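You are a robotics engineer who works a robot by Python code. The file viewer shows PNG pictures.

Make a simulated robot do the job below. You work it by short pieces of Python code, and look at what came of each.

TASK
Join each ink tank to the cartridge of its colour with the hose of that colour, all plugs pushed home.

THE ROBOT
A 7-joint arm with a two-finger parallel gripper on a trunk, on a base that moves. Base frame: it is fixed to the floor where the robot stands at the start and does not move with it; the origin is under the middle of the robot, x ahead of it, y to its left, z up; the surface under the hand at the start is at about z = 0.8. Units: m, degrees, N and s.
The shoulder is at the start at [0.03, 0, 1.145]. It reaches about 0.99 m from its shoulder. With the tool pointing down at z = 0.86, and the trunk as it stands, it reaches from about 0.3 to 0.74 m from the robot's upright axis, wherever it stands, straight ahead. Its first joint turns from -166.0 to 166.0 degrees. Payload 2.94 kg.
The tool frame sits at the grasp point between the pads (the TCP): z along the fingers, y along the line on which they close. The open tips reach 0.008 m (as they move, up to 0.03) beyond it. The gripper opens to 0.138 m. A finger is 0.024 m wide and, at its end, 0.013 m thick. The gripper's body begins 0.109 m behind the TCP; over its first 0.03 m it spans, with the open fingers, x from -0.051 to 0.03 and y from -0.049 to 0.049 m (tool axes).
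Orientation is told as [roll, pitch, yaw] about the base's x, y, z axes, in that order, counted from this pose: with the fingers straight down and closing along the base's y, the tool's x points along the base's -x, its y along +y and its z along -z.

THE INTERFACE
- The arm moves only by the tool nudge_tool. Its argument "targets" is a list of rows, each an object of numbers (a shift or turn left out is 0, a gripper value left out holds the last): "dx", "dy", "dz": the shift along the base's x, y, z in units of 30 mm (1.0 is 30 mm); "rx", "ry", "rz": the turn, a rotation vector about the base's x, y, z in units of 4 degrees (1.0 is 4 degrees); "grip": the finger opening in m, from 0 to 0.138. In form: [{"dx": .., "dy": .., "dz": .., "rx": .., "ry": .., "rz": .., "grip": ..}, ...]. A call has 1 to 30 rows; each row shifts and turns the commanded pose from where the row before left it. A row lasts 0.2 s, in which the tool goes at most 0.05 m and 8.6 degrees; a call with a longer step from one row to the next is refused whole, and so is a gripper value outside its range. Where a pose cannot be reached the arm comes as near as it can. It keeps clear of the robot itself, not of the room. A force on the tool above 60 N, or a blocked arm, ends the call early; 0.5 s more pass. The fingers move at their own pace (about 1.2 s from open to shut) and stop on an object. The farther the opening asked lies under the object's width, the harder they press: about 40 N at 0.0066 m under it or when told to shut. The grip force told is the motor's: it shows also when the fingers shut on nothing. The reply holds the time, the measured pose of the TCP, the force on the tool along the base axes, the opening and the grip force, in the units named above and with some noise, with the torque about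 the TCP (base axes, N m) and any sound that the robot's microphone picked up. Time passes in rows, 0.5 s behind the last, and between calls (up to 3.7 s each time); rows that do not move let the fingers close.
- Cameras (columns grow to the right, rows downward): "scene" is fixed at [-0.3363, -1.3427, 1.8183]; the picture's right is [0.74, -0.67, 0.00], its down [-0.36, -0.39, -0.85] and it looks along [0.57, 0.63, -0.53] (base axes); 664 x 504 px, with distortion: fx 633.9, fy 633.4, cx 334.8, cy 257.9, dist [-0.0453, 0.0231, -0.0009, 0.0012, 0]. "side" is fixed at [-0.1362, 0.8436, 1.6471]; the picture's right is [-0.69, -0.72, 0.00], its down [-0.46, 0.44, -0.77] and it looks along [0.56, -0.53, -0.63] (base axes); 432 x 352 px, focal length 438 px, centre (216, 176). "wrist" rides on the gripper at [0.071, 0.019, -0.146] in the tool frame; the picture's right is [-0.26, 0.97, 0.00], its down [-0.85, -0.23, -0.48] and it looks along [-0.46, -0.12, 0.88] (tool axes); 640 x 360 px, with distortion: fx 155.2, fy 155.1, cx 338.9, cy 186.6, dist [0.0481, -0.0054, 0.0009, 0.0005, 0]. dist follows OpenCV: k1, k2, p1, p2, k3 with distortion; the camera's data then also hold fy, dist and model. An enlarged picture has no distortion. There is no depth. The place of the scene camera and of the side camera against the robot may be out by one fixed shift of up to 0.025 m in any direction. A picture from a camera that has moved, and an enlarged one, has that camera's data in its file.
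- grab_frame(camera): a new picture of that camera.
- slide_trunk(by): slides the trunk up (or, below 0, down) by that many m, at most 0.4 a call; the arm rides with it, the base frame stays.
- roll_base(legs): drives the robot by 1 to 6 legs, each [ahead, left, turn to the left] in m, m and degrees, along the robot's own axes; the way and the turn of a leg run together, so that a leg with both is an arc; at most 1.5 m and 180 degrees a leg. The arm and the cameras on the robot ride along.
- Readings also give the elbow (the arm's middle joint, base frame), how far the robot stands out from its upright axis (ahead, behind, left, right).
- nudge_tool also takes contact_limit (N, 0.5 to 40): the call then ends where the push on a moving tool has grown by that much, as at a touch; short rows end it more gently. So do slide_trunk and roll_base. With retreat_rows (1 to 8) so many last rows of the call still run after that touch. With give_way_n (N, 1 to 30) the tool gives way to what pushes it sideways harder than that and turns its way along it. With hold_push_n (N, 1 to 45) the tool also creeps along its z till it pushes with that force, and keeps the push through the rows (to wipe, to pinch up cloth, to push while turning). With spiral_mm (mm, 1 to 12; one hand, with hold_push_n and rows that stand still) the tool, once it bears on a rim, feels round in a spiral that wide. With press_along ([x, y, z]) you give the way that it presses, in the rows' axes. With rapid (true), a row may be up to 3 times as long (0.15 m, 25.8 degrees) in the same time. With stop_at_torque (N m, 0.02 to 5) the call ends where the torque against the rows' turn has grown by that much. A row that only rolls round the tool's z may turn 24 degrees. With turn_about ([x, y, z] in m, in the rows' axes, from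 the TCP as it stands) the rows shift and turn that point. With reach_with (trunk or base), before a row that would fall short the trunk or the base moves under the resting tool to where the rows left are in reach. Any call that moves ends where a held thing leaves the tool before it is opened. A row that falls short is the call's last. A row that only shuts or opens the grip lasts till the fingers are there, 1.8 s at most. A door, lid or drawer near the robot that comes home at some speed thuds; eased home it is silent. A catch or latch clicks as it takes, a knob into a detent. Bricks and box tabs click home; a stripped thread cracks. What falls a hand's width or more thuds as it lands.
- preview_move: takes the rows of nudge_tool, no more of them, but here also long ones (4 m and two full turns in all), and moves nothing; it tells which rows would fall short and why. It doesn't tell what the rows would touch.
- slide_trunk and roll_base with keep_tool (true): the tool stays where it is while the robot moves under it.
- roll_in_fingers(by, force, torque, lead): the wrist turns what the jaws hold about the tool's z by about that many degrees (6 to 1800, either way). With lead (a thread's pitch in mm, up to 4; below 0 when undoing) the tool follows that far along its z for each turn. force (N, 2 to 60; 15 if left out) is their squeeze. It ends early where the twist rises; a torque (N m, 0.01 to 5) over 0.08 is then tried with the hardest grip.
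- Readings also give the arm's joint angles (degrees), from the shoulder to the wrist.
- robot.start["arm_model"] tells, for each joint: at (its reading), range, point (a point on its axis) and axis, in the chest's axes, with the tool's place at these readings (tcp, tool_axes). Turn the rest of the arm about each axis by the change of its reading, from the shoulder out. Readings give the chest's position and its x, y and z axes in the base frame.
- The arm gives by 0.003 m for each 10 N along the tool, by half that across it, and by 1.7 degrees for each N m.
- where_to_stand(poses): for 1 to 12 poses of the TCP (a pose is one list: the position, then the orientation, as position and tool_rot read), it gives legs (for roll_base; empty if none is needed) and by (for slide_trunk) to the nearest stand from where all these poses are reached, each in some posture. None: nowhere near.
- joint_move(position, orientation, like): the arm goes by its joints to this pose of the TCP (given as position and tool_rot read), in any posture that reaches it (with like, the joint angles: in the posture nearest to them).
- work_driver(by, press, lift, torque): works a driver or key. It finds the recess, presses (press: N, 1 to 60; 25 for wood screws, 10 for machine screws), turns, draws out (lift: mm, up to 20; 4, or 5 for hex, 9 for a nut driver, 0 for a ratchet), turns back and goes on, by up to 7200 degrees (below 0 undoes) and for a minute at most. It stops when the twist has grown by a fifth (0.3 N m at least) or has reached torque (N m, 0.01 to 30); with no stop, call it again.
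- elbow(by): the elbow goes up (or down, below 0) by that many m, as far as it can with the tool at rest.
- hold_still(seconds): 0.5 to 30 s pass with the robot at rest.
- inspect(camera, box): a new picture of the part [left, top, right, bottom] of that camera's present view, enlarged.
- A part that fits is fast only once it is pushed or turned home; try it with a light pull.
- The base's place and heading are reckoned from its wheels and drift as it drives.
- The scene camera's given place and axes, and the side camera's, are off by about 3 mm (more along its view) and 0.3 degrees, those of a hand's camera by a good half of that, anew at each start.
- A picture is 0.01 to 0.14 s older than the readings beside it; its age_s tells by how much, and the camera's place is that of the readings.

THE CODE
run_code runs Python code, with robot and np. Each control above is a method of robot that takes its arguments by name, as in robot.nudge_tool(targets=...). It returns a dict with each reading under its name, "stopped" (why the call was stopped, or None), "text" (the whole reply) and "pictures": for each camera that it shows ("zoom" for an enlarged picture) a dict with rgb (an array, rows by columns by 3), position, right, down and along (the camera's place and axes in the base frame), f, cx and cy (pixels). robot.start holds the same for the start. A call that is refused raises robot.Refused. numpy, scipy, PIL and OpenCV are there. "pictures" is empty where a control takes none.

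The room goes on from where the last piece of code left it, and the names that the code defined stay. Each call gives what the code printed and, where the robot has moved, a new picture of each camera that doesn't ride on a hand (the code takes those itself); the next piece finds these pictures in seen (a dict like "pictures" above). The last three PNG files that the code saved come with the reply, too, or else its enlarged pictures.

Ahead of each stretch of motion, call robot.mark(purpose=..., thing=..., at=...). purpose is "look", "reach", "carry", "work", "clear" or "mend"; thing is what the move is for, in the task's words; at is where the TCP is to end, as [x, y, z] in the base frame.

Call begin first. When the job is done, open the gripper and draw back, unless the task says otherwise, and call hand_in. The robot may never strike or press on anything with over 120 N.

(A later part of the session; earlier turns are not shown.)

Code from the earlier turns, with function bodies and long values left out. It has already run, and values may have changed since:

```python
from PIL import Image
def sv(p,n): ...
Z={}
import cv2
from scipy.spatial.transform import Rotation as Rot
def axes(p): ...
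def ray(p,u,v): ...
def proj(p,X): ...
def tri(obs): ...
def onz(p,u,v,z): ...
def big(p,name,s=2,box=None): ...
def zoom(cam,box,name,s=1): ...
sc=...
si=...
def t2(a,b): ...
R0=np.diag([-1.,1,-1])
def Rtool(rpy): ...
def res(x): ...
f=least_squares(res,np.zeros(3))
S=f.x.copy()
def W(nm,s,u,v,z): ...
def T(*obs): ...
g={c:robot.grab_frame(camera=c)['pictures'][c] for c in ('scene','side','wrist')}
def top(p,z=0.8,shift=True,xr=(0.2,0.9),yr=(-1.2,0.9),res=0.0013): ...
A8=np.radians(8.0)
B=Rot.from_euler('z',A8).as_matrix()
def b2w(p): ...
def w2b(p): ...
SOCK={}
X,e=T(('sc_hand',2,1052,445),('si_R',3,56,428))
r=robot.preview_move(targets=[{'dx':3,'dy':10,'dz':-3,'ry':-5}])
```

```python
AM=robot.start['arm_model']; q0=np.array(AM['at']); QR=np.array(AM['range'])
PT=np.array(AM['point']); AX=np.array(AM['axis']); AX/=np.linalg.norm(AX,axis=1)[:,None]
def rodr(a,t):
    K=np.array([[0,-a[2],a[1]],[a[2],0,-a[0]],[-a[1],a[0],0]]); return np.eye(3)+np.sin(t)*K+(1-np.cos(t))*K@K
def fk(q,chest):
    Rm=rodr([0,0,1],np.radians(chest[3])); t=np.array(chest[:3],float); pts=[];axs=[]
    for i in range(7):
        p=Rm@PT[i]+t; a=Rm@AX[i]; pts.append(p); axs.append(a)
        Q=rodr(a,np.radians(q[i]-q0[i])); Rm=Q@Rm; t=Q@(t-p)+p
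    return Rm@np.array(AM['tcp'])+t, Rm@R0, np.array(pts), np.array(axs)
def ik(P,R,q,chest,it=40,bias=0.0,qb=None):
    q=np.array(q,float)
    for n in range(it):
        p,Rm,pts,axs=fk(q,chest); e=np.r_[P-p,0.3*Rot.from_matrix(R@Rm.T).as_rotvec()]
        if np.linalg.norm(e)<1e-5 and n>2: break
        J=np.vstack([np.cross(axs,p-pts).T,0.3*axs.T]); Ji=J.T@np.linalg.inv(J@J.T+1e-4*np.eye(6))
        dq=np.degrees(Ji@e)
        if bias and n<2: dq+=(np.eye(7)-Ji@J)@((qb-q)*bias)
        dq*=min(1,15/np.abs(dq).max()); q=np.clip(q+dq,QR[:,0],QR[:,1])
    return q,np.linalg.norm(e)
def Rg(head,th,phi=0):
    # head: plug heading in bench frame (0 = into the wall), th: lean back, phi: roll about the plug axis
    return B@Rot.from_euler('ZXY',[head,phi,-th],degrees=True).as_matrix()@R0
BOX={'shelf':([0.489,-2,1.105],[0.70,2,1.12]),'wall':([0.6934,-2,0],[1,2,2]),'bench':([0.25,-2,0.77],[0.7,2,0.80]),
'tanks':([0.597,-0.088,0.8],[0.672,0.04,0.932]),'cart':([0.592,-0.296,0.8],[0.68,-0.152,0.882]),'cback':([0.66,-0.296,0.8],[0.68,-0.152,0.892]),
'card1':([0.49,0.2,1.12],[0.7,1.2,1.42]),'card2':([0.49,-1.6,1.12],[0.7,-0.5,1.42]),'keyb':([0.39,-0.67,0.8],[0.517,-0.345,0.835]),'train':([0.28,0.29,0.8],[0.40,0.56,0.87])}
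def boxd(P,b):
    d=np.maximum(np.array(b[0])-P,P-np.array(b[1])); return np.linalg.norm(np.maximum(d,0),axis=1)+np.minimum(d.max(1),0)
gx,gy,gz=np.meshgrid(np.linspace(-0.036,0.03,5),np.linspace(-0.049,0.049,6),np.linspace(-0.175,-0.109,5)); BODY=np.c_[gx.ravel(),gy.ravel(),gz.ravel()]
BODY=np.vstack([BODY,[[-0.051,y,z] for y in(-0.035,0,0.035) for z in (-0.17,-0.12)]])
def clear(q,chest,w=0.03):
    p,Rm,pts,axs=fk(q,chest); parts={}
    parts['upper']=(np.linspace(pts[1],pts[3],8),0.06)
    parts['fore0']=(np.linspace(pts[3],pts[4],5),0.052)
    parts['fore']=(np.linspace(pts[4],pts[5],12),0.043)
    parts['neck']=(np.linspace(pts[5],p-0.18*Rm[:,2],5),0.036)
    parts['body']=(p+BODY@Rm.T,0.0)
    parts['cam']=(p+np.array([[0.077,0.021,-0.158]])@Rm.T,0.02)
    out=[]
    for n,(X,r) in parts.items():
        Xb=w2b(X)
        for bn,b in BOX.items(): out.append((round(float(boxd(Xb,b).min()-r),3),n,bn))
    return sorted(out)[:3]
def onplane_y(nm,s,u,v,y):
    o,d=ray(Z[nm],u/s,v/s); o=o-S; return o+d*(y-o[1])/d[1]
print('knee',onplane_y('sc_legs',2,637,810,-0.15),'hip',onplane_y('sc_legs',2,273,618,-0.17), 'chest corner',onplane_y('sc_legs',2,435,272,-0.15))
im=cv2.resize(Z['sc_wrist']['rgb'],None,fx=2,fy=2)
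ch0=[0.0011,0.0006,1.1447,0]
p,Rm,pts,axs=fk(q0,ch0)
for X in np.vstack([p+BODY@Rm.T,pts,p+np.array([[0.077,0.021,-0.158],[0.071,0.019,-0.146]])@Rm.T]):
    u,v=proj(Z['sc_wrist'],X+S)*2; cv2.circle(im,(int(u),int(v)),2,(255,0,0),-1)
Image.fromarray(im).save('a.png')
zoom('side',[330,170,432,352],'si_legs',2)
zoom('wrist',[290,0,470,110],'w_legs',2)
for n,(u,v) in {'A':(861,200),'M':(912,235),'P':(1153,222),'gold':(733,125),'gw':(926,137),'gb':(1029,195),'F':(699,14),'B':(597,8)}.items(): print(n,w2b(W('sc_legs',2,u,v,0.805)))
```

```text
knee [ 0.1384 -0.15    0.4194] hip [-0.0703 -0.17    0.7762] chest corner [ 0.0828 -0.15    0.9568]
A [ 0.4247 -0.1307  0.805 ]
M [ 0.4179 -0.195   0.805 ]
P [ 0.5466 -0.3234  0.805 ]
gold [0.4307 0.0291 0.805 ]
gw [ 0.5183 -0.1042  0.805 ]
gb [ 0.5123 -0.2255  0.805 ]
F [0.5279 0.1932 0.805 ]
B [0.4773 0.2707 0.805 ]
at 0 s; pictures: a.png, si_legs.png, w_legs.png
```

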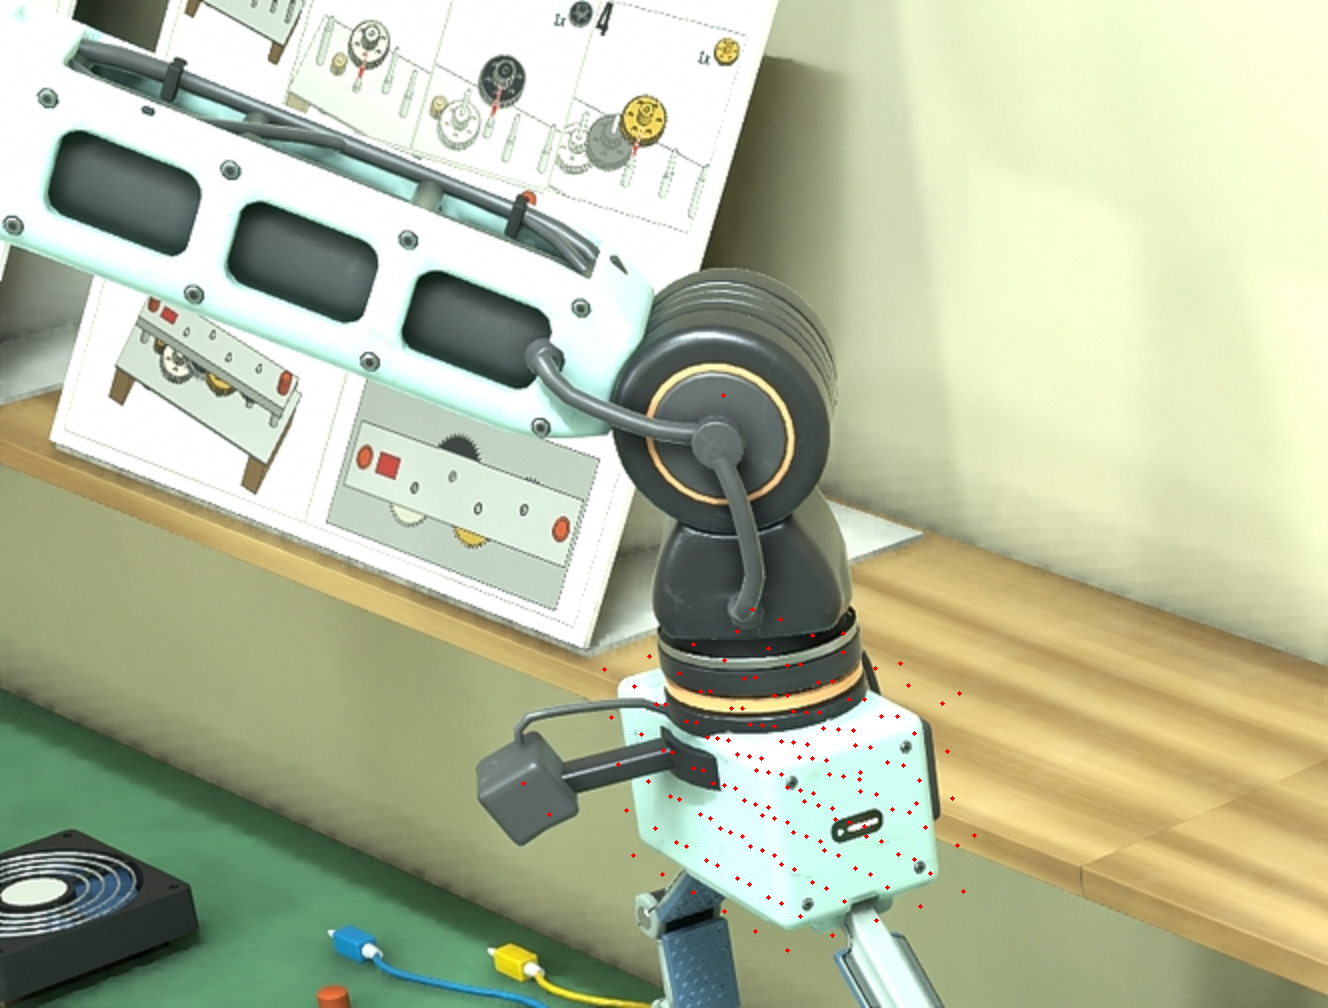

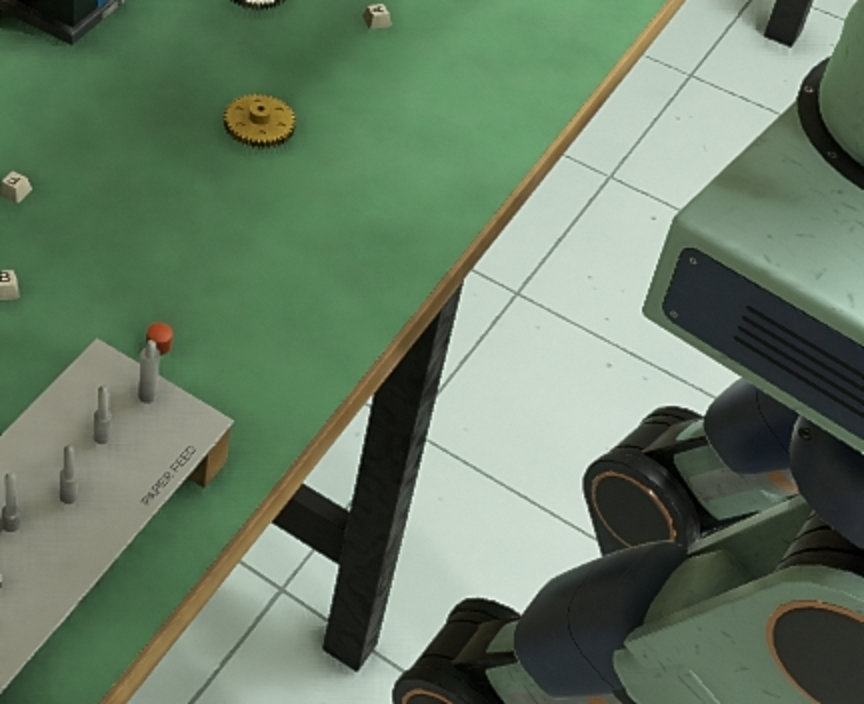

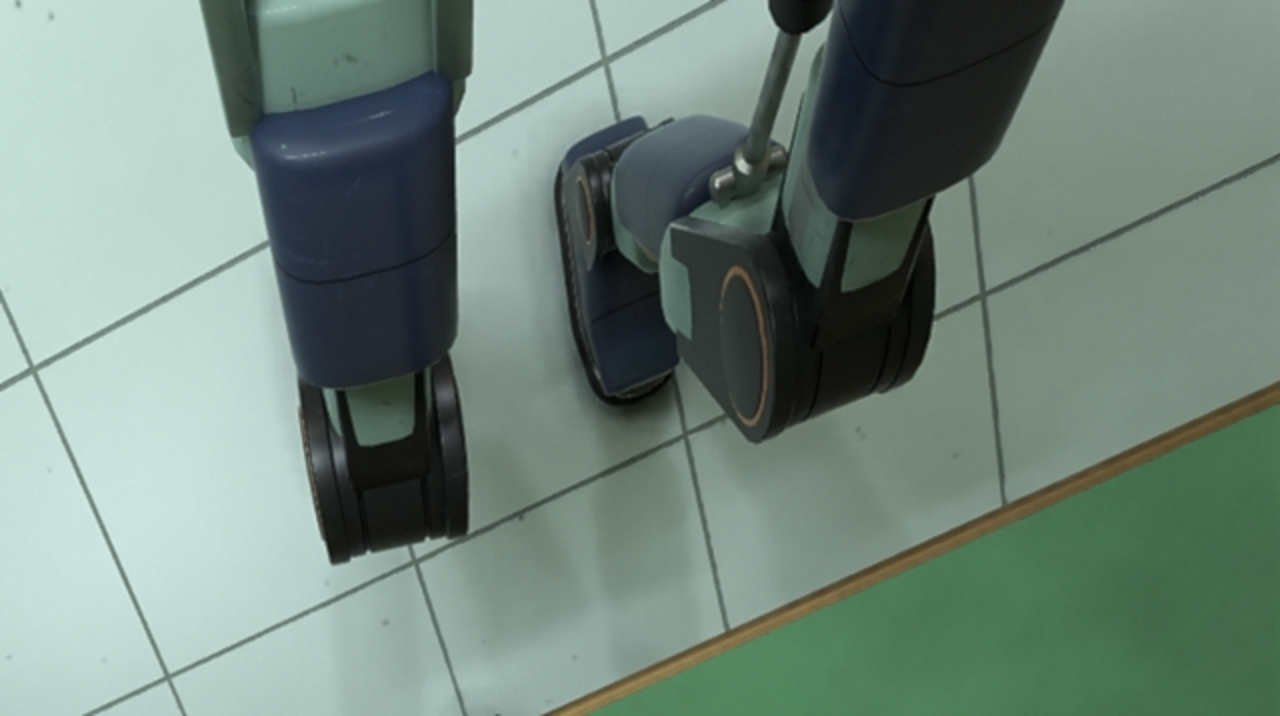

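```python
E=0.028
def grasp_pose(c,head,th,phi=0,zlow=0.8015,front=0.009):
    R=Rg(head,th,phi); a=b2w([np.cos(np.radians(head)),np.sin(np.radians(head)),0])
    low=b2w([c[0],c[1],zlow])+a*(front-0.024*np.cos(np.radians(th)))
    return low-0.012*R[:,0]-E*R[:,2],R
def interp(wps,ds=0.03,da=6):
    out=[]
    for (p0,Ra),(p1,Rb) in zip(wps[:-1],wps[1:]):
        rv=Rot.from_matrix(Rb@Ra.T).as_rotvec(); n=int(max(1,np.ceil(np.linalg.norm(p1-p0)/ds),np.ceil(np.degrees(np.linalg.norm(rv))/da)))
        for i in range(1,n+1): out.append((p0+(p1-p0)*i/n,Rot.from_rotvec(rv*i/n).as_matrix()@Ra,i==n))
    return out
def sim(wps,q,chest,bias=0.0,qb=None,verbose=True):
    q=np.array(q,float); worst=(9,)
    for p,R,last in interp(wps):
        qq=q.copy(); qq[2]=0
        q,e=ik(p,R,q,chest,bias=bias,qb=qq if qb is None else qb); c=clear(q,chest); worst=min(worst,c[0])
        if last and verbose: print(np.round(w2b(p),3),np.round(q).astype(int),'e%.4f'%e,'elb',np.round(w2b(fk(q,chest)[2][3]),2),c[:2],'| way',worst); worst=(9,)
    return q
th=45
for base,zs in (((0.0,0.15),0.90),((-0.03,0.15),0.90),((-0.03,0.2),0.93)):
    ch=[base[0],base[1],zs,0]; print(ch)
    p,Rm,_,_=fk(q0,ch)
    gc=grasp_pose((0.610,0.193),-90,th); gy=grasp_pose((0.640,0.106),-82,th); g2=grasp_pose((0.55,0.12),68,th)
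    ins=lambda v:grasp_pose((0.586,v),0,th,zlow=0.8435)
    sim([(p,Rm),(b2w([0.42,0.2,0.88]),gc[1]),gc,(b2w([0.42,-0.2,0.9]),Rg(-60,th)),ins(-0.272),(b2w([0.45,-0.1,0.93]),Rg(30,th)),g2,ins(-0.008),(b2w([0.42,0.15,0.88]),gc[1]),gy],q0,ch,bias=0.1)
```

```text
[0.0, 0.15, 0.9, 0]
[0.42 0.2  0.88] [-14  19  34 107 -43  92 143] e0.0000 elb [0.19 0.18 1.23] [(0.033, 'fore', 'shelf'), (0.04, 'neck', 'shelf')] | way (0.033, 'fore', 'shelf')
[0.61  0.212 0.83 ] [-26  46  12  67 -47  93 127] e0.0000 elb [0.32 0.24 1.13] [(-0.019, 'fore', 'shelf'), (-0.007, 'fore', 'card1')] | way (-0.022, 'fore', 'shelf')
[ 0.42 -0.2   0.9 ] [ 11  -3 -14 127 -56  24  73] e0.0000 elb [0.06 0.13 1.26] [(0.094, 'body', 'shelf'), (0.118, 'neck', 'shelf')] | way (-0.022, 'fore', 'shelf')
[ 0.567 -0.272  0.872] [ 53  29  12  90  46  41 -82] e0.0000 elb [ 0.16 -0.03  1.2 ] [(0.074, 'neck', 'shelf'), (0.077, 'body', 'shelf')] | way (0.074, 'neck', 'shelf')
[ 0.45 -0.1   0.93] [  55    8    8  109   48   67 -106] e0.0000 elb [0.09 0.07 1.25] [(0.084, 'body', 'shelf'), (0.121, 'neck', 'shelf')] | way (0.069, 'body', 'shelf')
[0.543 0.102 0.83 ] [  30   25   12  104   45   64 -119] e0.0000 elb [0.2  0.04 1.21] [(0.028, 'body', 'tanks'), (0.032, 'fore', 'shelf')] | way (0.028, 'body', 'tanks')
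[ 0.567 -0.008  0.872] [ 19   5   2 124  63  20 -80] e0.0000 elb [0.11 0.12 1.26] [(0.074, 'neck', 'shelf'), (0.077, 'body', 'shelf')] | way (0.033, 'body', 'tanks')
[0.42 0.15 0.88] [-10  14  29 112 -43  87 138] e0.0000 elb [0.17 0.17 1.24] [(0.033, 'fore', 'shelf'), (0.04, 'neck', 'shelf')] | way (0.033, 'fore', 'shelf')
[0.637 0.125 0.83 ] [-19  41   9  77 -51  80 118] e0.0000 elb [0.3  0.2  1.15] [(-0.029, 'fore', 'shelf'), (-0.014, 'fore', 'card1')] | way (-0.029, 'fore', 'shelf')
[-0.03, 0.15, 0.9, 0]
[0.42 0.2  0.88] [-17  21  27 102 -44  92 140] e0.0000 elb [0.18 0.19 1.22] [(0.033, 'fore', 'shelf'), (0.04, 'neck', 'shelf')] | way (0.033, 'fore', 'shelf')
[0.61  0.212 0.83 ] [-27  51   9  58 -47  95 122] e0.0000 elb [0.3  0.25 1.1 ] [(-0.007, 'fore', 'shelf'), (0.007, 'fore', 'card1')] | way (-0.013, 'fore', 'shelf')
[ 0.42 -0.2   0.9 ] [ 13   2 -11 122 -54  25  73] e0.0000 elb [0.06 0.13 1.26] [(0.094, 'body', 'shelf'), (0.118, 'neck', 'shelf')] | way (-0.015, 'fore', 'shelf')
[ 0.567 -0.272  0.872] [ 65  36  35  84  22  35 -64] e0.0000 elb [ 0.11 -0.07  1.17] [(0.074, 'neck', 'shelf'), (0.077, 'body', 'shelf')] | way (0.074, 'neck', 'shelf')
[ 0.45 -0.1   0.93] [  68   12   27  105   44   63 -101] e0.0000 elb [0.06 0.05 1.24] [(0.084, 'body', 'shelf'), (0.121, 'neck', 'shelf')] | way (0.069, 'body', 'shelf')
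[0.543 0.102 0.83 ] [  32   29   18   98   41   63 -115] e0.0000 elb [0.18 0.02 1.2 ] [(0.028, 'body', 'tanks'), (0.035, 'fore', 'shelf')] | way (0.028, 'body', 'tanks')
[ 0.567 -0.008  0.872] [ 18   9   2 119  59  19 -76] e0.0000 elb [0.1  0.11 1.25] [(0.074, 'neck', 'shelf'), (0.077, 'body', 'shelf')] | way (0.033, 'body', 'tanks')
[0.42 0.15 0.88] [-40  16  -7 107 -39  81 129] e0.0000 elb [0.14 0.22 1.24] [(0.033, 'fore', 'shelf'), (0.04, 'neck', 'shelf')] | way (0.033, 'fore', 'shelf')
[0.637 0.125 0.83 ] [-26  45  -4  69 -43  78 111] e0.0000 elb [0.29 0.23 1.13] [(-0.017, 'fore', 'shelf'), (-0.003, 'fore', 'card1')] | way (-0.018, 'fore', 'shelf')
[-0.03, 0.2, 0.93, 0]
[0.42 0.2  0.88] [-12  19  26 111 -46  84 140] e0.0000 elb [0.17 0.22 1.26] [(0.033, 'fore', 'shelf'), (0.04, 'neck', 'shelf')] | way (0.033, 'fore', 'shelf')
[0.61  0.212 0.83 ] [-22  48  10  69 -48  87 125] e0.0000 elb [0.31 0.27 1.15] [(-0.027, 'fore', 'shelf'), (-0.012, 'fore', 'card1')] | way (-0.028, 'fore', 'shelf')
[ 0.42 -0.2   0.9 ] [ 22   7  -8 121 -59  17  74] e0.0000 elb [0.09 0.15 1.28] [(0.094, 'body', 'shelf'), (0.118, 'neck', 'shelf')] | way (-0.028, 'fore', 'shelf')
[ 0.567 -0.272  0.872] [ 78  53  59  77 -14  37 -45] e0.0000 elb [ 0.08 -0.1   1.13] [(0.074, 'neck', 'shelf'), (0.077, 'body', 'shelf')] | way (0.074, 'neck', 'shelf')
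[ 0.45 -0.1   0.93] [ 95  30  61 100  22  55 -89] e0.0000 elb [0.01 0.   1.23] [(0.084, 'body', 'shelf'), (0.121, 'neck', 'shelf')] | way (0.069, 'body', 'shelf')
[0.543 0.102 0.83 ] [  47   37   32   95   30   61 -113] e0.0000 elb [0.18 0.01 1.2 ] [(0.028, 'body', 'tanks'), (0.035, 'fore', 'shelf')] | way (0.028, 'body', 'tanks')
[ 0.567 -0.008  0.872] [ 30  14   8 118  69  21 -91] e0.0000 elb [0.12 0.13 1.27] [(0.074, 'neck', 'shelf'), (0.077, 'body', 'shelf')] | way (0.033, 'body', 'tanks')
[0.42 0.15 0.88] [-31  15  -3 115 137 -74 -49] e0.0000 elb [0.15 0.25 1.27] [(0.033, 'fore', 'shelf'), (0.04, 'neck', 'shelf')] | way (0.033, 'fore', 'shelf')
[0.637 0.125 0.83 ] [-21  44  -2  76 133 -71 -66] e0.0000 elb [0.3  0.26 1.17] [(-0.032, 'fore', 'shelf'), (-0.019, 'fore', 'card1')] | way (-0.032, 'fore', 'shelf')
at 0 s; pictures: none, as the robot has not moved
```

```python
def solve(pose,ch,qs):
    q=np.array(qs,float)
    for k in range(6):
        qq=q.copy(); qq[2]=0; q,e=ik(*pose,q,ch,bias=0.5,qb=qq)
    return q,e
for th in (45,50):
  for bx,by,zs in ((-0.03,0.1,0.85),(-0.05,0.1,0.85),(-0.05,0.15,0.85),(-0.07,0.2,0.85),(-0.05,0.15,0.82),(-0.03,0.1,0.82),(0,0,0.85),(0,0,0.95),(-0.03,0,0.9)):
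    ch=[bx,by,zs,0]; o=[th,ch]
    for pose in (grasp_pose((0.605,0.193),-85,th,-3),grasp_pose((0.640,0.106),-82,th,-3)):
        q,e=solve(pose,ch,[-26,45,0,69,-43,78,111]); o+=[np.round(q[[3,5]]).astype(int),'e%.3f'%e,clear(q,ch)[:2]]
    print(*o)
print(w2b(Rg(-90,45,-3)[:,2]))
```

```text
45 [-0.03, 0.1, 0.85, 0] [ 45 102] e0.000 [(0.021, 'fore', 'shelf'), (0.036, 'fore', 'card1')] [52 92] e0.000 [(0.008, 'body', 'wall'), (0.011, 'fore', 'shelf')]
45 [-0.05, 0.1, 0.85, 0] [ 35 104] e0.000 [(0.032, 'fore', 'shelf'), (0.039, 'body', 'wall')] [43 95] e0.000 [(0.008, 'body', 'wall'), (0.022, 'fore', 'shelf')]
45 [-0.05, 0.15, 0.85, 0] [51 97] e0.000 [(0.016, 'fore', 'shelf'), (0.031, 'fore', 'card1')] [53 88] e0.000 [(0.008, 'body', 'wall'), (0.01, 'fore', 'shelf')]
45 [-0.07, 0.2, 0.85, 0] [54 93] e0.000 [(0.014, 'fore', 'shelf'), (0.029, 'fore', 'card1')] [53 85] e0.000 [(0.008, 'body', 'wall'), (0.011, 'fore', 'shelf')]
45 [-0.05, 0.15, 0.82, 0] [ 47 100] e0.000 [(0.027, 'fore', 'shelf'), (0.039, 'body', 'wall')] [49 92] e0.000 [(0.008, 'body', 'wall'), (0.021, 'fore', 'shelf')]
45 [-0.03, 0.1, 0.82, 0] [ 41 105] e0.000 [(0.032, 'fore', 'shelf'), (0.039, 'body', 'wall')] [48 95] e0.000 [(0.008, 'body', 'wall'), (0.023, 'fore', 'shelf')]
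45 [0, 0, 0.85, 0] [ 18 115] e0.048 [(0.041, 'fore', 'shelf'), (0.043, 'body', 'wall')] [ 37 103] e0.000 [(0.008, 'body', 'wall'), (0.028, 'fore', 'wall')]
45 [0, 0, 0.95, 0] [ 30 106] e0.000 [(0.017, 'fore', 'shelf'), (0.032, 'fore', 'card1')] [47 93] e0.000 [(-0.011, 'fore', 'shelf'), (0.004, 'fore', 'card1')]
45 [-0.03, 0, 0.9, 0] [  9 115] e0.020 [(0.042, 'fore', 'shelf'), (0.049, 'neck', 'shelf')] [ 24 104] e0.000 [(0.008, 'body', 'wall'), (0.028, 'fore', 'wall')]
50 [-0.03, 0.1, 0.85, 0] [ 45 103] e0.000 [(0.037, 'fore', 'shelf'), (0.04, 'body', 'wall')] [53 93] e0.000 [(0.01, 'body', 'wall'), (0.024, 'fore', 'shelf')]
50 [-0.05, 0.1, 0.85, 0] [ 35 106] e0.000 [(0.04, 'body', 'wall'), (0.048, 'fore', 'shelf')] [44 95] e0.000 [(0.01, 'body', 'wall'), (0.032, 'fore', 'wall')]
50 [-0.05, 0.15, 0.85, 0] [51 98] e0.000 [(0.031, 'fore', 'shelf'), (0.04, 'body', 'wall')] [55 89] e0.000 [(0.01, 'body', 'wall'), (0.022, 'fore', 'shelf')]
50 [-0.07, 0.2, 0.85, 0] [54 94] e0.000 [(0.028, 'fore', 'shelf'), (0.04, 'body', 'wall')] [55 85] e0.000 [(0.01, 'body', 'wall'), (0.023, 'fore', 'shelf')]
50 [-0.05, 0.15, 0.82, 0] [ 47 101] e0.000 [(0.04, 'body', 'wall'), (0.041, 'fore', 'shelf')] [51 92] e0.000 [(0.01, 'body', 'wall'), (0.032, 'fore', 'wall')]
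50 [-0.03, 0.1, 0.82, 0] [ 40 107] e0.000 [(0.04, 'body', 'wall'), (0.048, 'fore', 'shelf')] [49 96] e0.000 [(0.01, 'body', 'wall'), (0.032, 'fore', 'wall')]
50 [0, 0, 0.85, 0] [ 17 115] e0.053 [(0.043, 'body', 'wall'), (0.049, 'cam', 'bench')] [ 36 105] e0.000 [(0.01, 'body', 'wall'), (0.032, 'fore', 'wall')]
50 [0, 0, 0.95, 0] [ 22 111] e0.000 [(0.04, 'body', 'wall'), (0.042, 'fore', 'shelf')] [46 95] e0.000 [(0.005, 'fore', 'shelf'), (0.01, 'body', 'wall')]
50 [-0.03, 0, 0.9, 0] [  9 115] e0.023 [(0.048, 'cam', 'bench'), (0.051, 'upper', 'train')] [ 21 106] e0.000 [(0.01, 'body', 'wall'), (0.032, 'fore', 'wall')]
[-0.037  -0.7071 -0.7061]
at 0 s; pictures: none, as the robot has not moved
```

```python
from scipy.ndimage import gaussian_filter1d
from scipy.spatial.transform import Slerp
r=robot.grab_frame(camera='wrist'); print({k:v for k,v in r.items() if k!='pictures'})
for th in (45,48):
  for bx,by,zs in ((-0.04,0.08,0.86),(-0.05,0.07,0.85),(-0.06,0.08,0.85),(-0.06,0.06,0.85)):
    ch=[bx,by,zs,0]; o=[th,ch]
    for pose in (grasp_pose((0.61,0.193),-90,th,0),grasp_pose((0.645,0.106),-85,th,2)):
        q,e=solve(pose,ch,[-26,45,0,69,-43,78,111]); o+=[np.round(q[[3,5]]).astype(int),'e%.3f'%e,clear(q,ch)[:2]]
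    print(*o)
def plan(start,wps,step=0.035,da=6.5,rnd=0.025):
    Ps=np.array([start[0]]+[w[0] for w in wps]); Rs=Rot.from_matrix([start[1]]+[w[1] for w in wps])
    L=[max(np.linalg.norm(Ps[i+1]-Ps[i])/step,np.degrees((Rs[i+1]*Rs[i].inv()).magnitude())/da,1e-3) for i in range(len(wps))]
    s=np.r_[0,np.cumsum(L)]; N=600; ss=np.linspace(0,s[-1],N)
    Pd=np.array([np.interp(ss,s,Ps[:,k]) for k in range(3)]).T; Q=Slerp(s,Rs)(np.clip(ss,0,s[-1])).as_quat()
    for i in range(1,N):
        if Q[i]@Q[i-1]<0: Q[i]*=-1
    D=np.c_[Pd,Q]
    if len(wps)>1 and rnd>0:
        sg=min(rnd/step/s[-1]*N,N/8); pad=N-1
        Dp=np.vstack([2*D[0]-D[pad:0:-1],D,2*D[-1]-D[-2:-pad-2:-1]]); D=gaussian_filter1d(Dp,sg,axis=0)[pad:pad+N]
    n=int(np.ceil(s[-1]+1.6)) if s[-1]>1 else 2
    w=np.ones(n)
    if n>=5: w[[0,-1]]=0.4; w[[1,-2]]=0.8
    elif n>=3: w[[0,-1]]=0.5
    tt=np.cumsum(w)/w.sum()*s[-1]
    Dd=np.array([np.interp(tt,ss,D[:,k]) for k in range(7)]).T
    return [(d[:3],Rot.from_quat(d[3:]).as_matrix()) for d in Dd]
def rows_of(start,poses,grip=None):
    rows=[];p0,Ra=start
    for p,Rb in poses:
        d=(p-p0)/0.03; rv=np.degrees(Rot.from_matrix(Rb@Ra.T).as_rotvec())/4
        row=dict(dx=d[0],dy=d[1],dz=d[2],rx=rv[0],ry=rv[1],rz=rv[2]); row={k:float(v) for k,v in row.items()}
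        if grip is not None: row['grip']=grip
        rows.append(row); p0,Ra=p,Rb
    return rows
LAST=dict(robot.start)
def upd(r,show=True):
    global LAST; LAST=r
    if show:
        Rb=B.T@Rtool(r['tool_rot'])@R0.T; e=Rot.from_matrix(Rb).as_euler('ZXY',degrees=True)
        print('stop',r['stopped'],'| t',r['t'],'uvz',w2b(r['position']),'head,phi,-th',np.round(e,1),'F',np.round(w2b(r['force']),1),'w',r['width'],'gf',r['grip_force'],'\n   q',r['joint angles'],'chest',r['chest position'],clear(r['joint angles'],chest()))
        known=set(robot.start.keys())
        for k in r:
            if k not in known: print('  ',k,':',r[k])
    return r
def chest(): return list(LAST['chest position'])+[np.degrees(np.arctan2(LAST['chest axes'][0][1],LAST['chest axes'][0][0]))]
def cur(): return np.array(LAST['position']),Rtool(LAST['tool_rot'])
def check(poses,q=None,ch=None):
    q=np.array(LAST['joint angles'] if q is None else q,float); ch=ch or chest(); worst={}; em=0
    for p,R in poses:
        q,e=ik(p,R,q,ch); em=max(em,e)
        for c in clear(q,ch): worst[c[1:]]=min(worst.get(c[1:],9),c[0])
    print('model: n',len(poses),'q end',np.round(q).astype(int),'err %.4f'%em,sorted((v,k) for k,v in worst.items())[:4]); return min(worst.values())
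def go(wps,grip=None,step=0.035,da=6.5,rnd=0.025,dry=False,margin=0.004,extra=[],**kw):
    st=cur(); poses=plan(st,wps,step,da,rnd); rows=rows_of(st,poses,grip)+extra; c=check(poses)
    pv=robot.preview_move(targets=rows[:30]); print('preview:',pv['text'])
    if dry: return poses
    assert c>margin and len(rows)<=30,'not run'
    return upd(robot.nudge_tool(targets=rows,**kw))
```

```text
{'stopped': None, 'text': 'taken', 'taken': ''}
45 [-0.04, 0.08, 0.86, 0] [ 24 110] e0.000 [(0.034, 'body', 'wall'), (0.04, 'fore', 'shelf')] [46 93] e0.000 [(0.01, 'body', 'wall'), (0.016, 'fore', 'shelf')]
45 [-0.05, 0.07, 0.85, 0] [  8 115] e0.012 [(0.016, 'upper', 'train'), (0.024, 'fore0', 'train')] [36 97] e0.000 [(0.01, 'body', 'wall'), (0.027, 'cam', 'wall')]
45 [-0.06, 0.08, 0.85, 0] [  9 115] e0.015 [(0.015, 'upper', 'train'), (0.023, 'fore0', 'train')] [33 97] e0.000 [(0.01, 'body', 'wall'), (0.027, 'cam', 'wall')]
45 [-0.06, 0.06, 0.85, 0] [  9 115] e0.024 [(0.021, 'upper', 'train'), (0.029, 'fore0', 'train')] [ 23 102] e0.000 [(0.01, 'body', 'wall'), (0.027, 'cam', 'wall')]
48 [-0.04, 0.08, 0.86, 0] [ 20 112] e0.000 [(0.034, 'body', 'wall'), (0.04, 'fore', 'wall')] [45 94] e0.000 [(0.011, 'body', 'wall'), (0.025, 'fore', 'shelf')]
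48 [-0.05, 0.07, 0.85, 0] [  9 115] e0.015 [(0.011, 'upper', 'train'), (0.019, 'fore0', 'train')] [36 98] e0.000 [(0.011, 'body', 'wall'), (0.027, 'cam', 'wall')]
48 [-0.06, 0.08, 0.85, 0] [  9 115] e0.016 [(0.007, 'upper', 'train'), (0.015, 'fore0', 'train')] [33 98] e0.000 [(0.011, 'body', 'wall'), (0.027, 'cam', 'wall')]
48 [-0.06, 0.06, 0.85, 0] [  9 115] e0.026 [(0.014, 'upper', 'train'), (0.022, 'fore0', 'train')] [ 22 103] e0.000 [(0.011, 'body', 'wall'), (0.027, 'cam', 'wall')]
at 0 s; pictures: none, as the robot has not moved
```

```python
TH=46
gc=grasp_pose((0.610,0.193),-90,TH)
robot.mark(purpose='reach',thing='cyan hose, near plug',at=[float(x) for x in gc[0]])
r=upd(robot.roll_base(legs=[[-0.05,0.115,0]])); print(r['text'])
pre=(b2w([0.38,0.20,0.93+0.30]),gc[1])
go([pre],grip=0.04,dry=True)
```

```text
stop None | t 1.7 uvz [ 0.2359 -0.11    1.1153] head,phi,-th [-8.  -0.1  0. ] F [0.3 0.3 0.6] w 0.1381 gf 0.1 
   q [30.2, -5.7, -4.4, 121.2, -0.5, 64.5, -34.4] chest [-0.0517, 0.1123, 1.1444] [(0.229, 'body', 'shelf'), (0.272, 'neck', 'shelf'), (0.325, 'fore', 'shelf')]
t: 1.7
position: [0.2489, -0.0761, 1.1153]
tool_rot: [-0.1, 0.0, 0.0]
force: [0.3, 0.3, 0.6]
torque: [0.04, 0.02, 0.02]
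width: 0.1381
grip_force: 0.1
joint angles: [30.2, -5.7, -4.4, 121.2, -0.5, 64.5, -34.4]
elbow: [-0.0224, 0.1121, 1.507]
trunk travel left (down, up): [-0.365, 0.088]
robot x, y, heading: [-0.0506, 0.1109, 0.1]
stands out: [0.351, 0.283, 0.283, 0.283]
chest position: [-0.0517, 0.1123, 1.1444]
chest axes: [[1.0, 0.0017, -0.0003], [-0.0017, 1.0, 0.0002], [0.0003, -0.0002, 1.0]]
model: n 16 q end [  0  25  60  90 -50 115 141] err 0.0007 [(0.061, ('body', 'card1')), (0.067, ('fore', 'card1')), (0.069, ('cam', 'card1')), (0.094, ('neck', 'card1'))]
preview: would fall short: row 1, 2, 3, 4, 5, 6, 7, 8, 9, 10, 11, 12, 13, 14, 15, 16 (row 1: the arm would meet the robot's body; short by 0.01 m and 3.0 degrees; another posture of the arm reaches the last pose; with reach_with the robot looks for a place from which the rows are in reach)
at 2 s; pictures: scene, side
```

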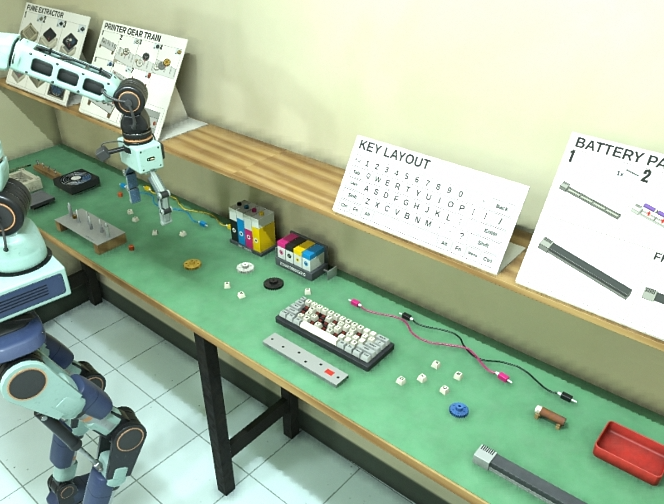

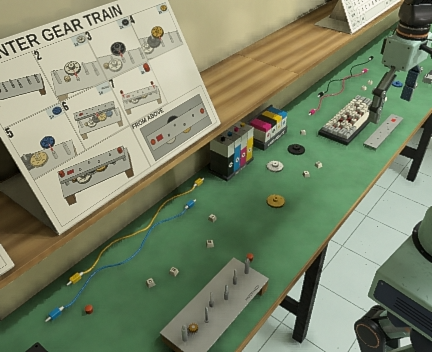

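```python
pre=(b2w([0.42,0.19,1.19]),Rg(-78,TH))
ps=go([(b2w([0.39,-0.02,1.15]),Rg(-35,18)),pre],grip=0.04,dry=True,rnd=0.06)
q=np.array(LAST['joint angles'])
for p,R in ps:
    q,e=ik(p,R,q,chest()); print(np.round(q),np.round(w2b(p-0.272*R[:,2]),3))
for dz in np.arange(0,0.31,0.05):
    ch=chest(); ch[2]-=dz; print(clear(q,ch))
```

```text
model: n 15 q end [ -4  22  49  96 -53 100 131] err 0.0000 [(0.033, ('body', 'card1')), (0.061, ('neck', 'card1')), (0.064, ('cam', 'card1')), (0.096, ('fore', 'card1'))]
preview: would fall short: row 1, 2, 3, 4, 5, 6, 7, 8, 9, 10, 11, 12, 13, 14, 15 (row 1: the arm would meet the robot's body; short by 0.011 m and 2.0 degrees; another posture of the arm reaches the last pose; with reach_with the robot looks for a place from which the rows are in reach)
[ 30.  -6.  -3. 121.  -0.  64. -31.] [ 0.242 -0.1    1.39 ]
[ 28.  -7.  -1. 121.   1.  62. -23.] [ 0.253 -0.081  1.394]
[ 27.  -7.   2. 121.   1.  59. -14.] [ 0.268 -0.056  1.399]
[ 25.  -8.   6. 120.   0.  57.  -3.] [ 0.282 -0.029  1.403]
[ 24.  -8.  10. 120.  -2.  54.   9.] [0.296 0.001 1.406]
[ 23.  -8.  15. 120.  -6.  52.  22.] [0.307 0.035 1.407]
[ 22.  -8.  20. 119. -12.  51.  36.] [0.315 0.073 1.408]
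[ 21.  -8.  26. 119. -18.  53.  51.] [0.321 0.115 1.407]
[ 19.  -7.  32. 118. -25.  56.  67.] [0.327 0.159 1.404]
[ 18.  -4.  39. 116. -32.  61.  82.] [0.333 0.204 1.401]
[ 15.   1.  44. 113. -38.  69.  96.] [0.341 0.248 1.397]
[ 11.   7.  48. 109. -44.  78. 109.] [0.351 0.291 1.392]
[  4.  14.  50. 104. -49.  88. 121.] [0.363 0.333 1.386]
[ -1.  19.  49.  99. -52.  96. 128.] [0.374 0.365 1.381]
[ -4.  22.  49.  96. -53. 100. 131.] [0.379 0.381 1.379]
[(0.033, 'body', 'card1'), (0.061, 'neck', 'card1'), (0.064, 'cam', 'card1')]
[(0.033, 'body', 'card1'), (0.061, 'neck', 'card1'), (0.064, 'cam', 'card1')]
[(0.033, 'body', 'card1'), (0.048, 'body', 'shelf'), (0.061, 'neck', 'card1')]
[(0.033, 'body', 'card1'), (0.036, 'body', 'shelf'), (0.061, 'neck', 'card1')]
[(0.035, 'body', 'shelf'), (0.038, 'body', 'card1'), (0.06, 'neck', 'shelf')]
[(0.046, 'body', 'shelf'), (0.054, 'body', 'card1'), (0.066, 'neck', 'shelf')]
[(0.055, 'cam', 'train'), (0.07, 'fore', 'shelf'), (0.074, 'body', 'train')]
at 2 s; pictures: scene, side
```

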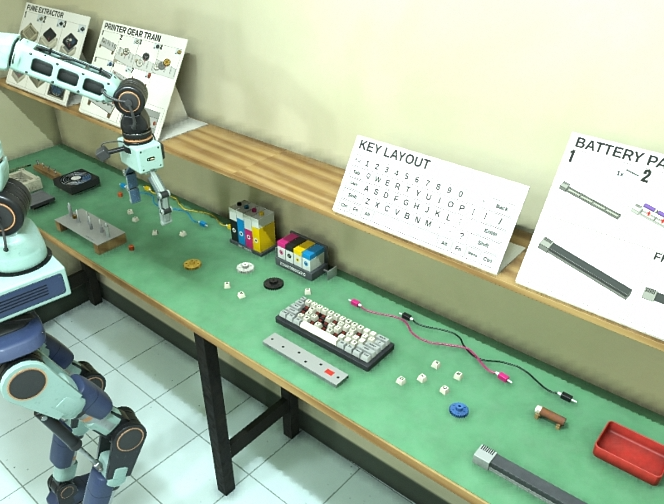

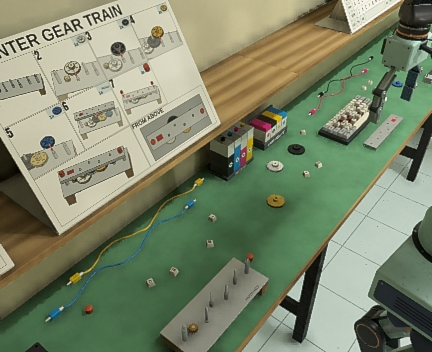

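```python
for row in [{}, {'dx':1},{'dx':-1},{'dy':1},{'dy':-1},{'dz':1},{'dz':-1},{'rz':-1},{'ry':-1},{'ry':1},{'dx':1,'dy':0.5},{'dx':1,'dy':1},{'dx':1,'grip':0.04},{'dx':0.3}]:
    row=dict(row); row.setdefault('dz',0)
    print(row,robot.preview_move(targets=[row]*3)['text'][:170])
```

```text
{'dz': 0} every row is in reach
{'dx': 1, 'dz': 0} every row is in reach
{'dx': -1, 'dz': 0} would fall short: row 1, 2, 3 (row 1: the arm would meet the robot's body; short by 0.03 m and 0.0 degrees; another posture of the arm reaches the last pose; with reach_w
{'dy': 1, 'dz': 0} would fall short: row 1, 2, 3 (row 1: the arm would meet the robot's body; short by 0.029 m and 0.0 degrees; another posture of the arm reaches the last pose; with reach_
{'dy': -1, 'dz': 0} every row is in reach
{'dz': 1} would fall short: row 1, 2, 3 (row 1: the arm would meet the robot's body; short by 0.029 m and 0.0 degrees; another posture of the arm reaches the last pose; with reach_
{'dz': -1} every row is in reach
{'rz': -1, 'dz': 0} every row is in reach
{'ry': -1, 'dz': 0} would fall short: row 1, 2, 3 (row 1: the arm would meet the robot's body; short by 0.0 m and 4.0 degrees; another posture of the arm reaches the last pose; with reach_wi
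{'ry': 1, 'dz': 0} every row is in reach
{'dx': 1, 'dy': 0.5, 'dz': 0} every row is in reach
{'dx': 1, 'dy': 1, 'dz': 0} every row is in reach
{'dx': 1, 'grip': 0.04, 'dz': 0} every row is in reach
{'dx': 0.3, 'dz': 0} every row is in reach
at 2 s; pictures: scene, side
```

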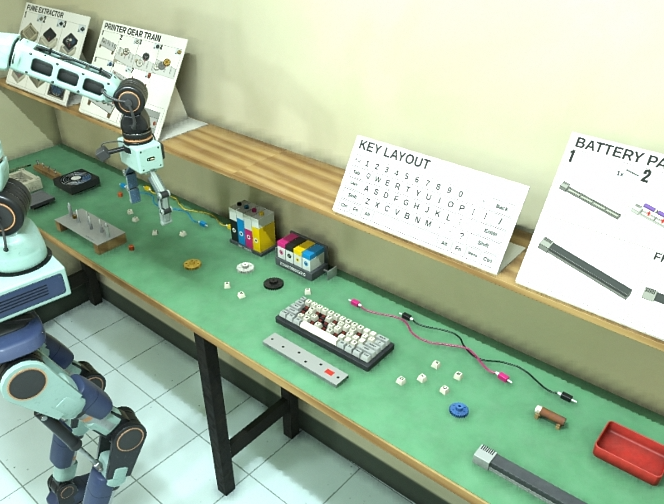

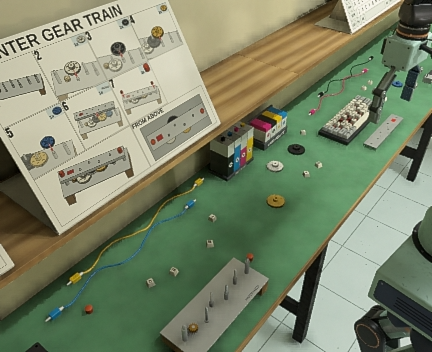

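```python
def Rl(yaw,t): return B@Rot.from_euler('XZ',[t,yaw],degrees=True).as_matrix()@R0
def byw(w,R): return (b2w(w)+0.272*R[:,2],R)
wps=[byw([0.36,-0.06,1.375],Rl(-30,-6)),byw([0.41,0.15,1.37],Rl(-60,-25)),pre]
ps=go(wps,grip=0.04,dry=True,rnd=0.03,da=5.5)
for p,R in ps: print(np.round(w2b(p),3),np.round(w2b(p-0.272*R[:,2]),3))
```

```text
model: n 18 q end [-23  17  24  96 -47  94 126] err 0.0000 [(0.031, ('body', 'card1')), (0.048, ('fore', 'card1')), (0.054, ('neck', 'card1')), (0.064, ('cam', 'card1'))]
preview: every row is in reach
[ 0.248 -0.108  1.114] [ 0.247 -0.105  1.386]
[ 0.271 -0.104  1.112] [ 0.27  -0.096  1.384]
[ 0.3   -0.099  1.11 ] [ 0.299 -0.084  1.381]
[ 0.328 -0.093  1.107] [ 0.327 -0.071  1.379]
[ 0.351 -0.084  1.106] [ 0.35  -0.054  1.377]
[ 0.366 -0.07   1.108] [ 0.363 -0.028  1.376]
[ 0.375 -0.052  1.11 ] [0.37  0.003 1.377]
[ 0.382 -0.033  1.113] [0.376 0.035 1.376]
[ 0.39  -0.015  1.116] [0.384 0.067 1.375]
[0.397 0.004 1.119] [0.393 0.098 1.374]
[0.404 0.024 1.123] [0.401 0.131 1.373]
[0.409 0.047 1.129] [0.403 0.167 1.373]
[0.412 0.073 1.14 ] [0.399 0.207 1.376]
[0.414 0.101 1.152] [0.393 0.249 1.379]
[0.416 0.129 1.164] [0.387 0.291 1.38 ]
[0.418 0.156 1.176] [0.383 0.332 1.38 ]
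[0.419 0.179 1.185] [0.38  0.365 1.38 ]
[0.42 0.19 1.19] [0.379 0.381 1.379]
at 2 s; pictures: scene, side
```

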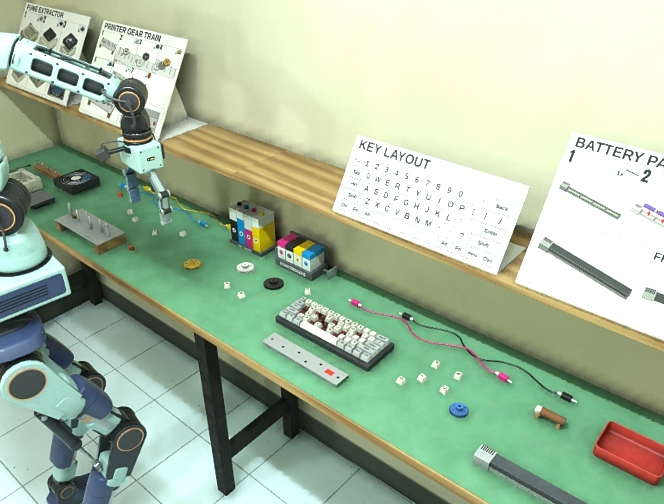

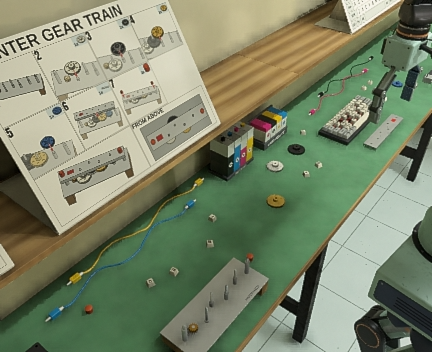

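```python
Z['w1']=robot.inspect(camera='wrist',box=[300,180,410,250])['pictures']['zoom']; Z['w1']['pose']=cur()
r=go(wps,grip=0.036,rnd=0.03,da=5.5); print(r['elbow'],r['stands out'])
for dz in np.arange(0,0.31,0.05):
    ch=chest(); ch[2]-=dz; print(clear(r['joint angles'],ch))
def look(cam,Xw,name,half=None,s=2):
    p=Z['sc0'] if cam=='scene' else Z['si0'] if cam=='side' else robot.grab_frame(camera='wrist')['pictures']['wrist']
    u,v=proj(p,np.array(Xw)+(S if cam!='wrist' else 0)); H,Wd=p['rgb'].shape[:2]
    hw=half or Wd/12; hh=hw*H/Wd
    u=np.clip(u,hw,Wd-hw); v=np.clip(v,hh,H-hh)
    z=zoom(cam,[int(round(x)) for x in (u-hw,v-hh,u+hw,v+hh)],name,s); z['pose']=cur(); return z
p,R=cur(); look('scene',p-0.06*R[:,2],'sc1'); look('side',p-0.03*R[:,2],'si1',half=70,s=3); look('wrist',p+0.01*R[:,2],'wr1',half=70)
```

```text
model: n 18 q end [-23  17  24  96 -47  94 126] err 0.0000 [(0.031, ('body', 'card1')), (0.048, ('fore', 'card1')), (0.054, ('neck', 'card1')), (0.064, ('cam', 'card1'))]
preview: every row is in reach
stop None | t 6.4 uvz [0.4199 0.1899 1.1919] head,phi,-th [-77.5   0.2 -46. ] F [-0.3  0.  -0.5] w 0.0357 gf 0.1 
   q [-24.1, 16.7, 22.6, 96.6, -46.3, 93.0, 125.1] chest [-0.0521, 0.1128, 1.1444] [(0.034, 'body', 'card1'), (0.062, 'neck', 'card1'), (0.065, 'cam', 'card1')]
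   joints allow a turn about the tool's z of : [50.0, -310.0]
[0.0954, 0.1794, 1.4818] [0.48, 0.283, 0.375, 0.283]
[(0.034, 'body', 'card1'), (0.062, 'neck', 'card1'), (0.065, 'cam', 'card1')]
[(0.034, 'body', 'card1'), (0.062, 'neck', 'card1'), (0.065, 'cam', 'card1')]
[(0.034, 'body', 'card1'), (0.05, 'body', 'shelf'), (0.062, 'neck', 'card1')]
[(0.034, 'body', 'card1'), (0.037, 'body', 'shelf'), (0.062, 'neck', 'card1')]
[(0.035, 'body', 'shelf'), (0.039, 'body', 'card1'), (0.061, 'neck', 'shelf')]
[(0.046, 'body', 'shelf'), (0.054, 'body', 'card1'), (0.067, 'neck', 'shelf')]
[(0.056, 'cam', 'train'), (0.071, 'fore', 'shelf'), (0.076, 'body', 'train')]
at 6 s; pictures: scene, side, sc1.png, si1.png, wr1.png
```

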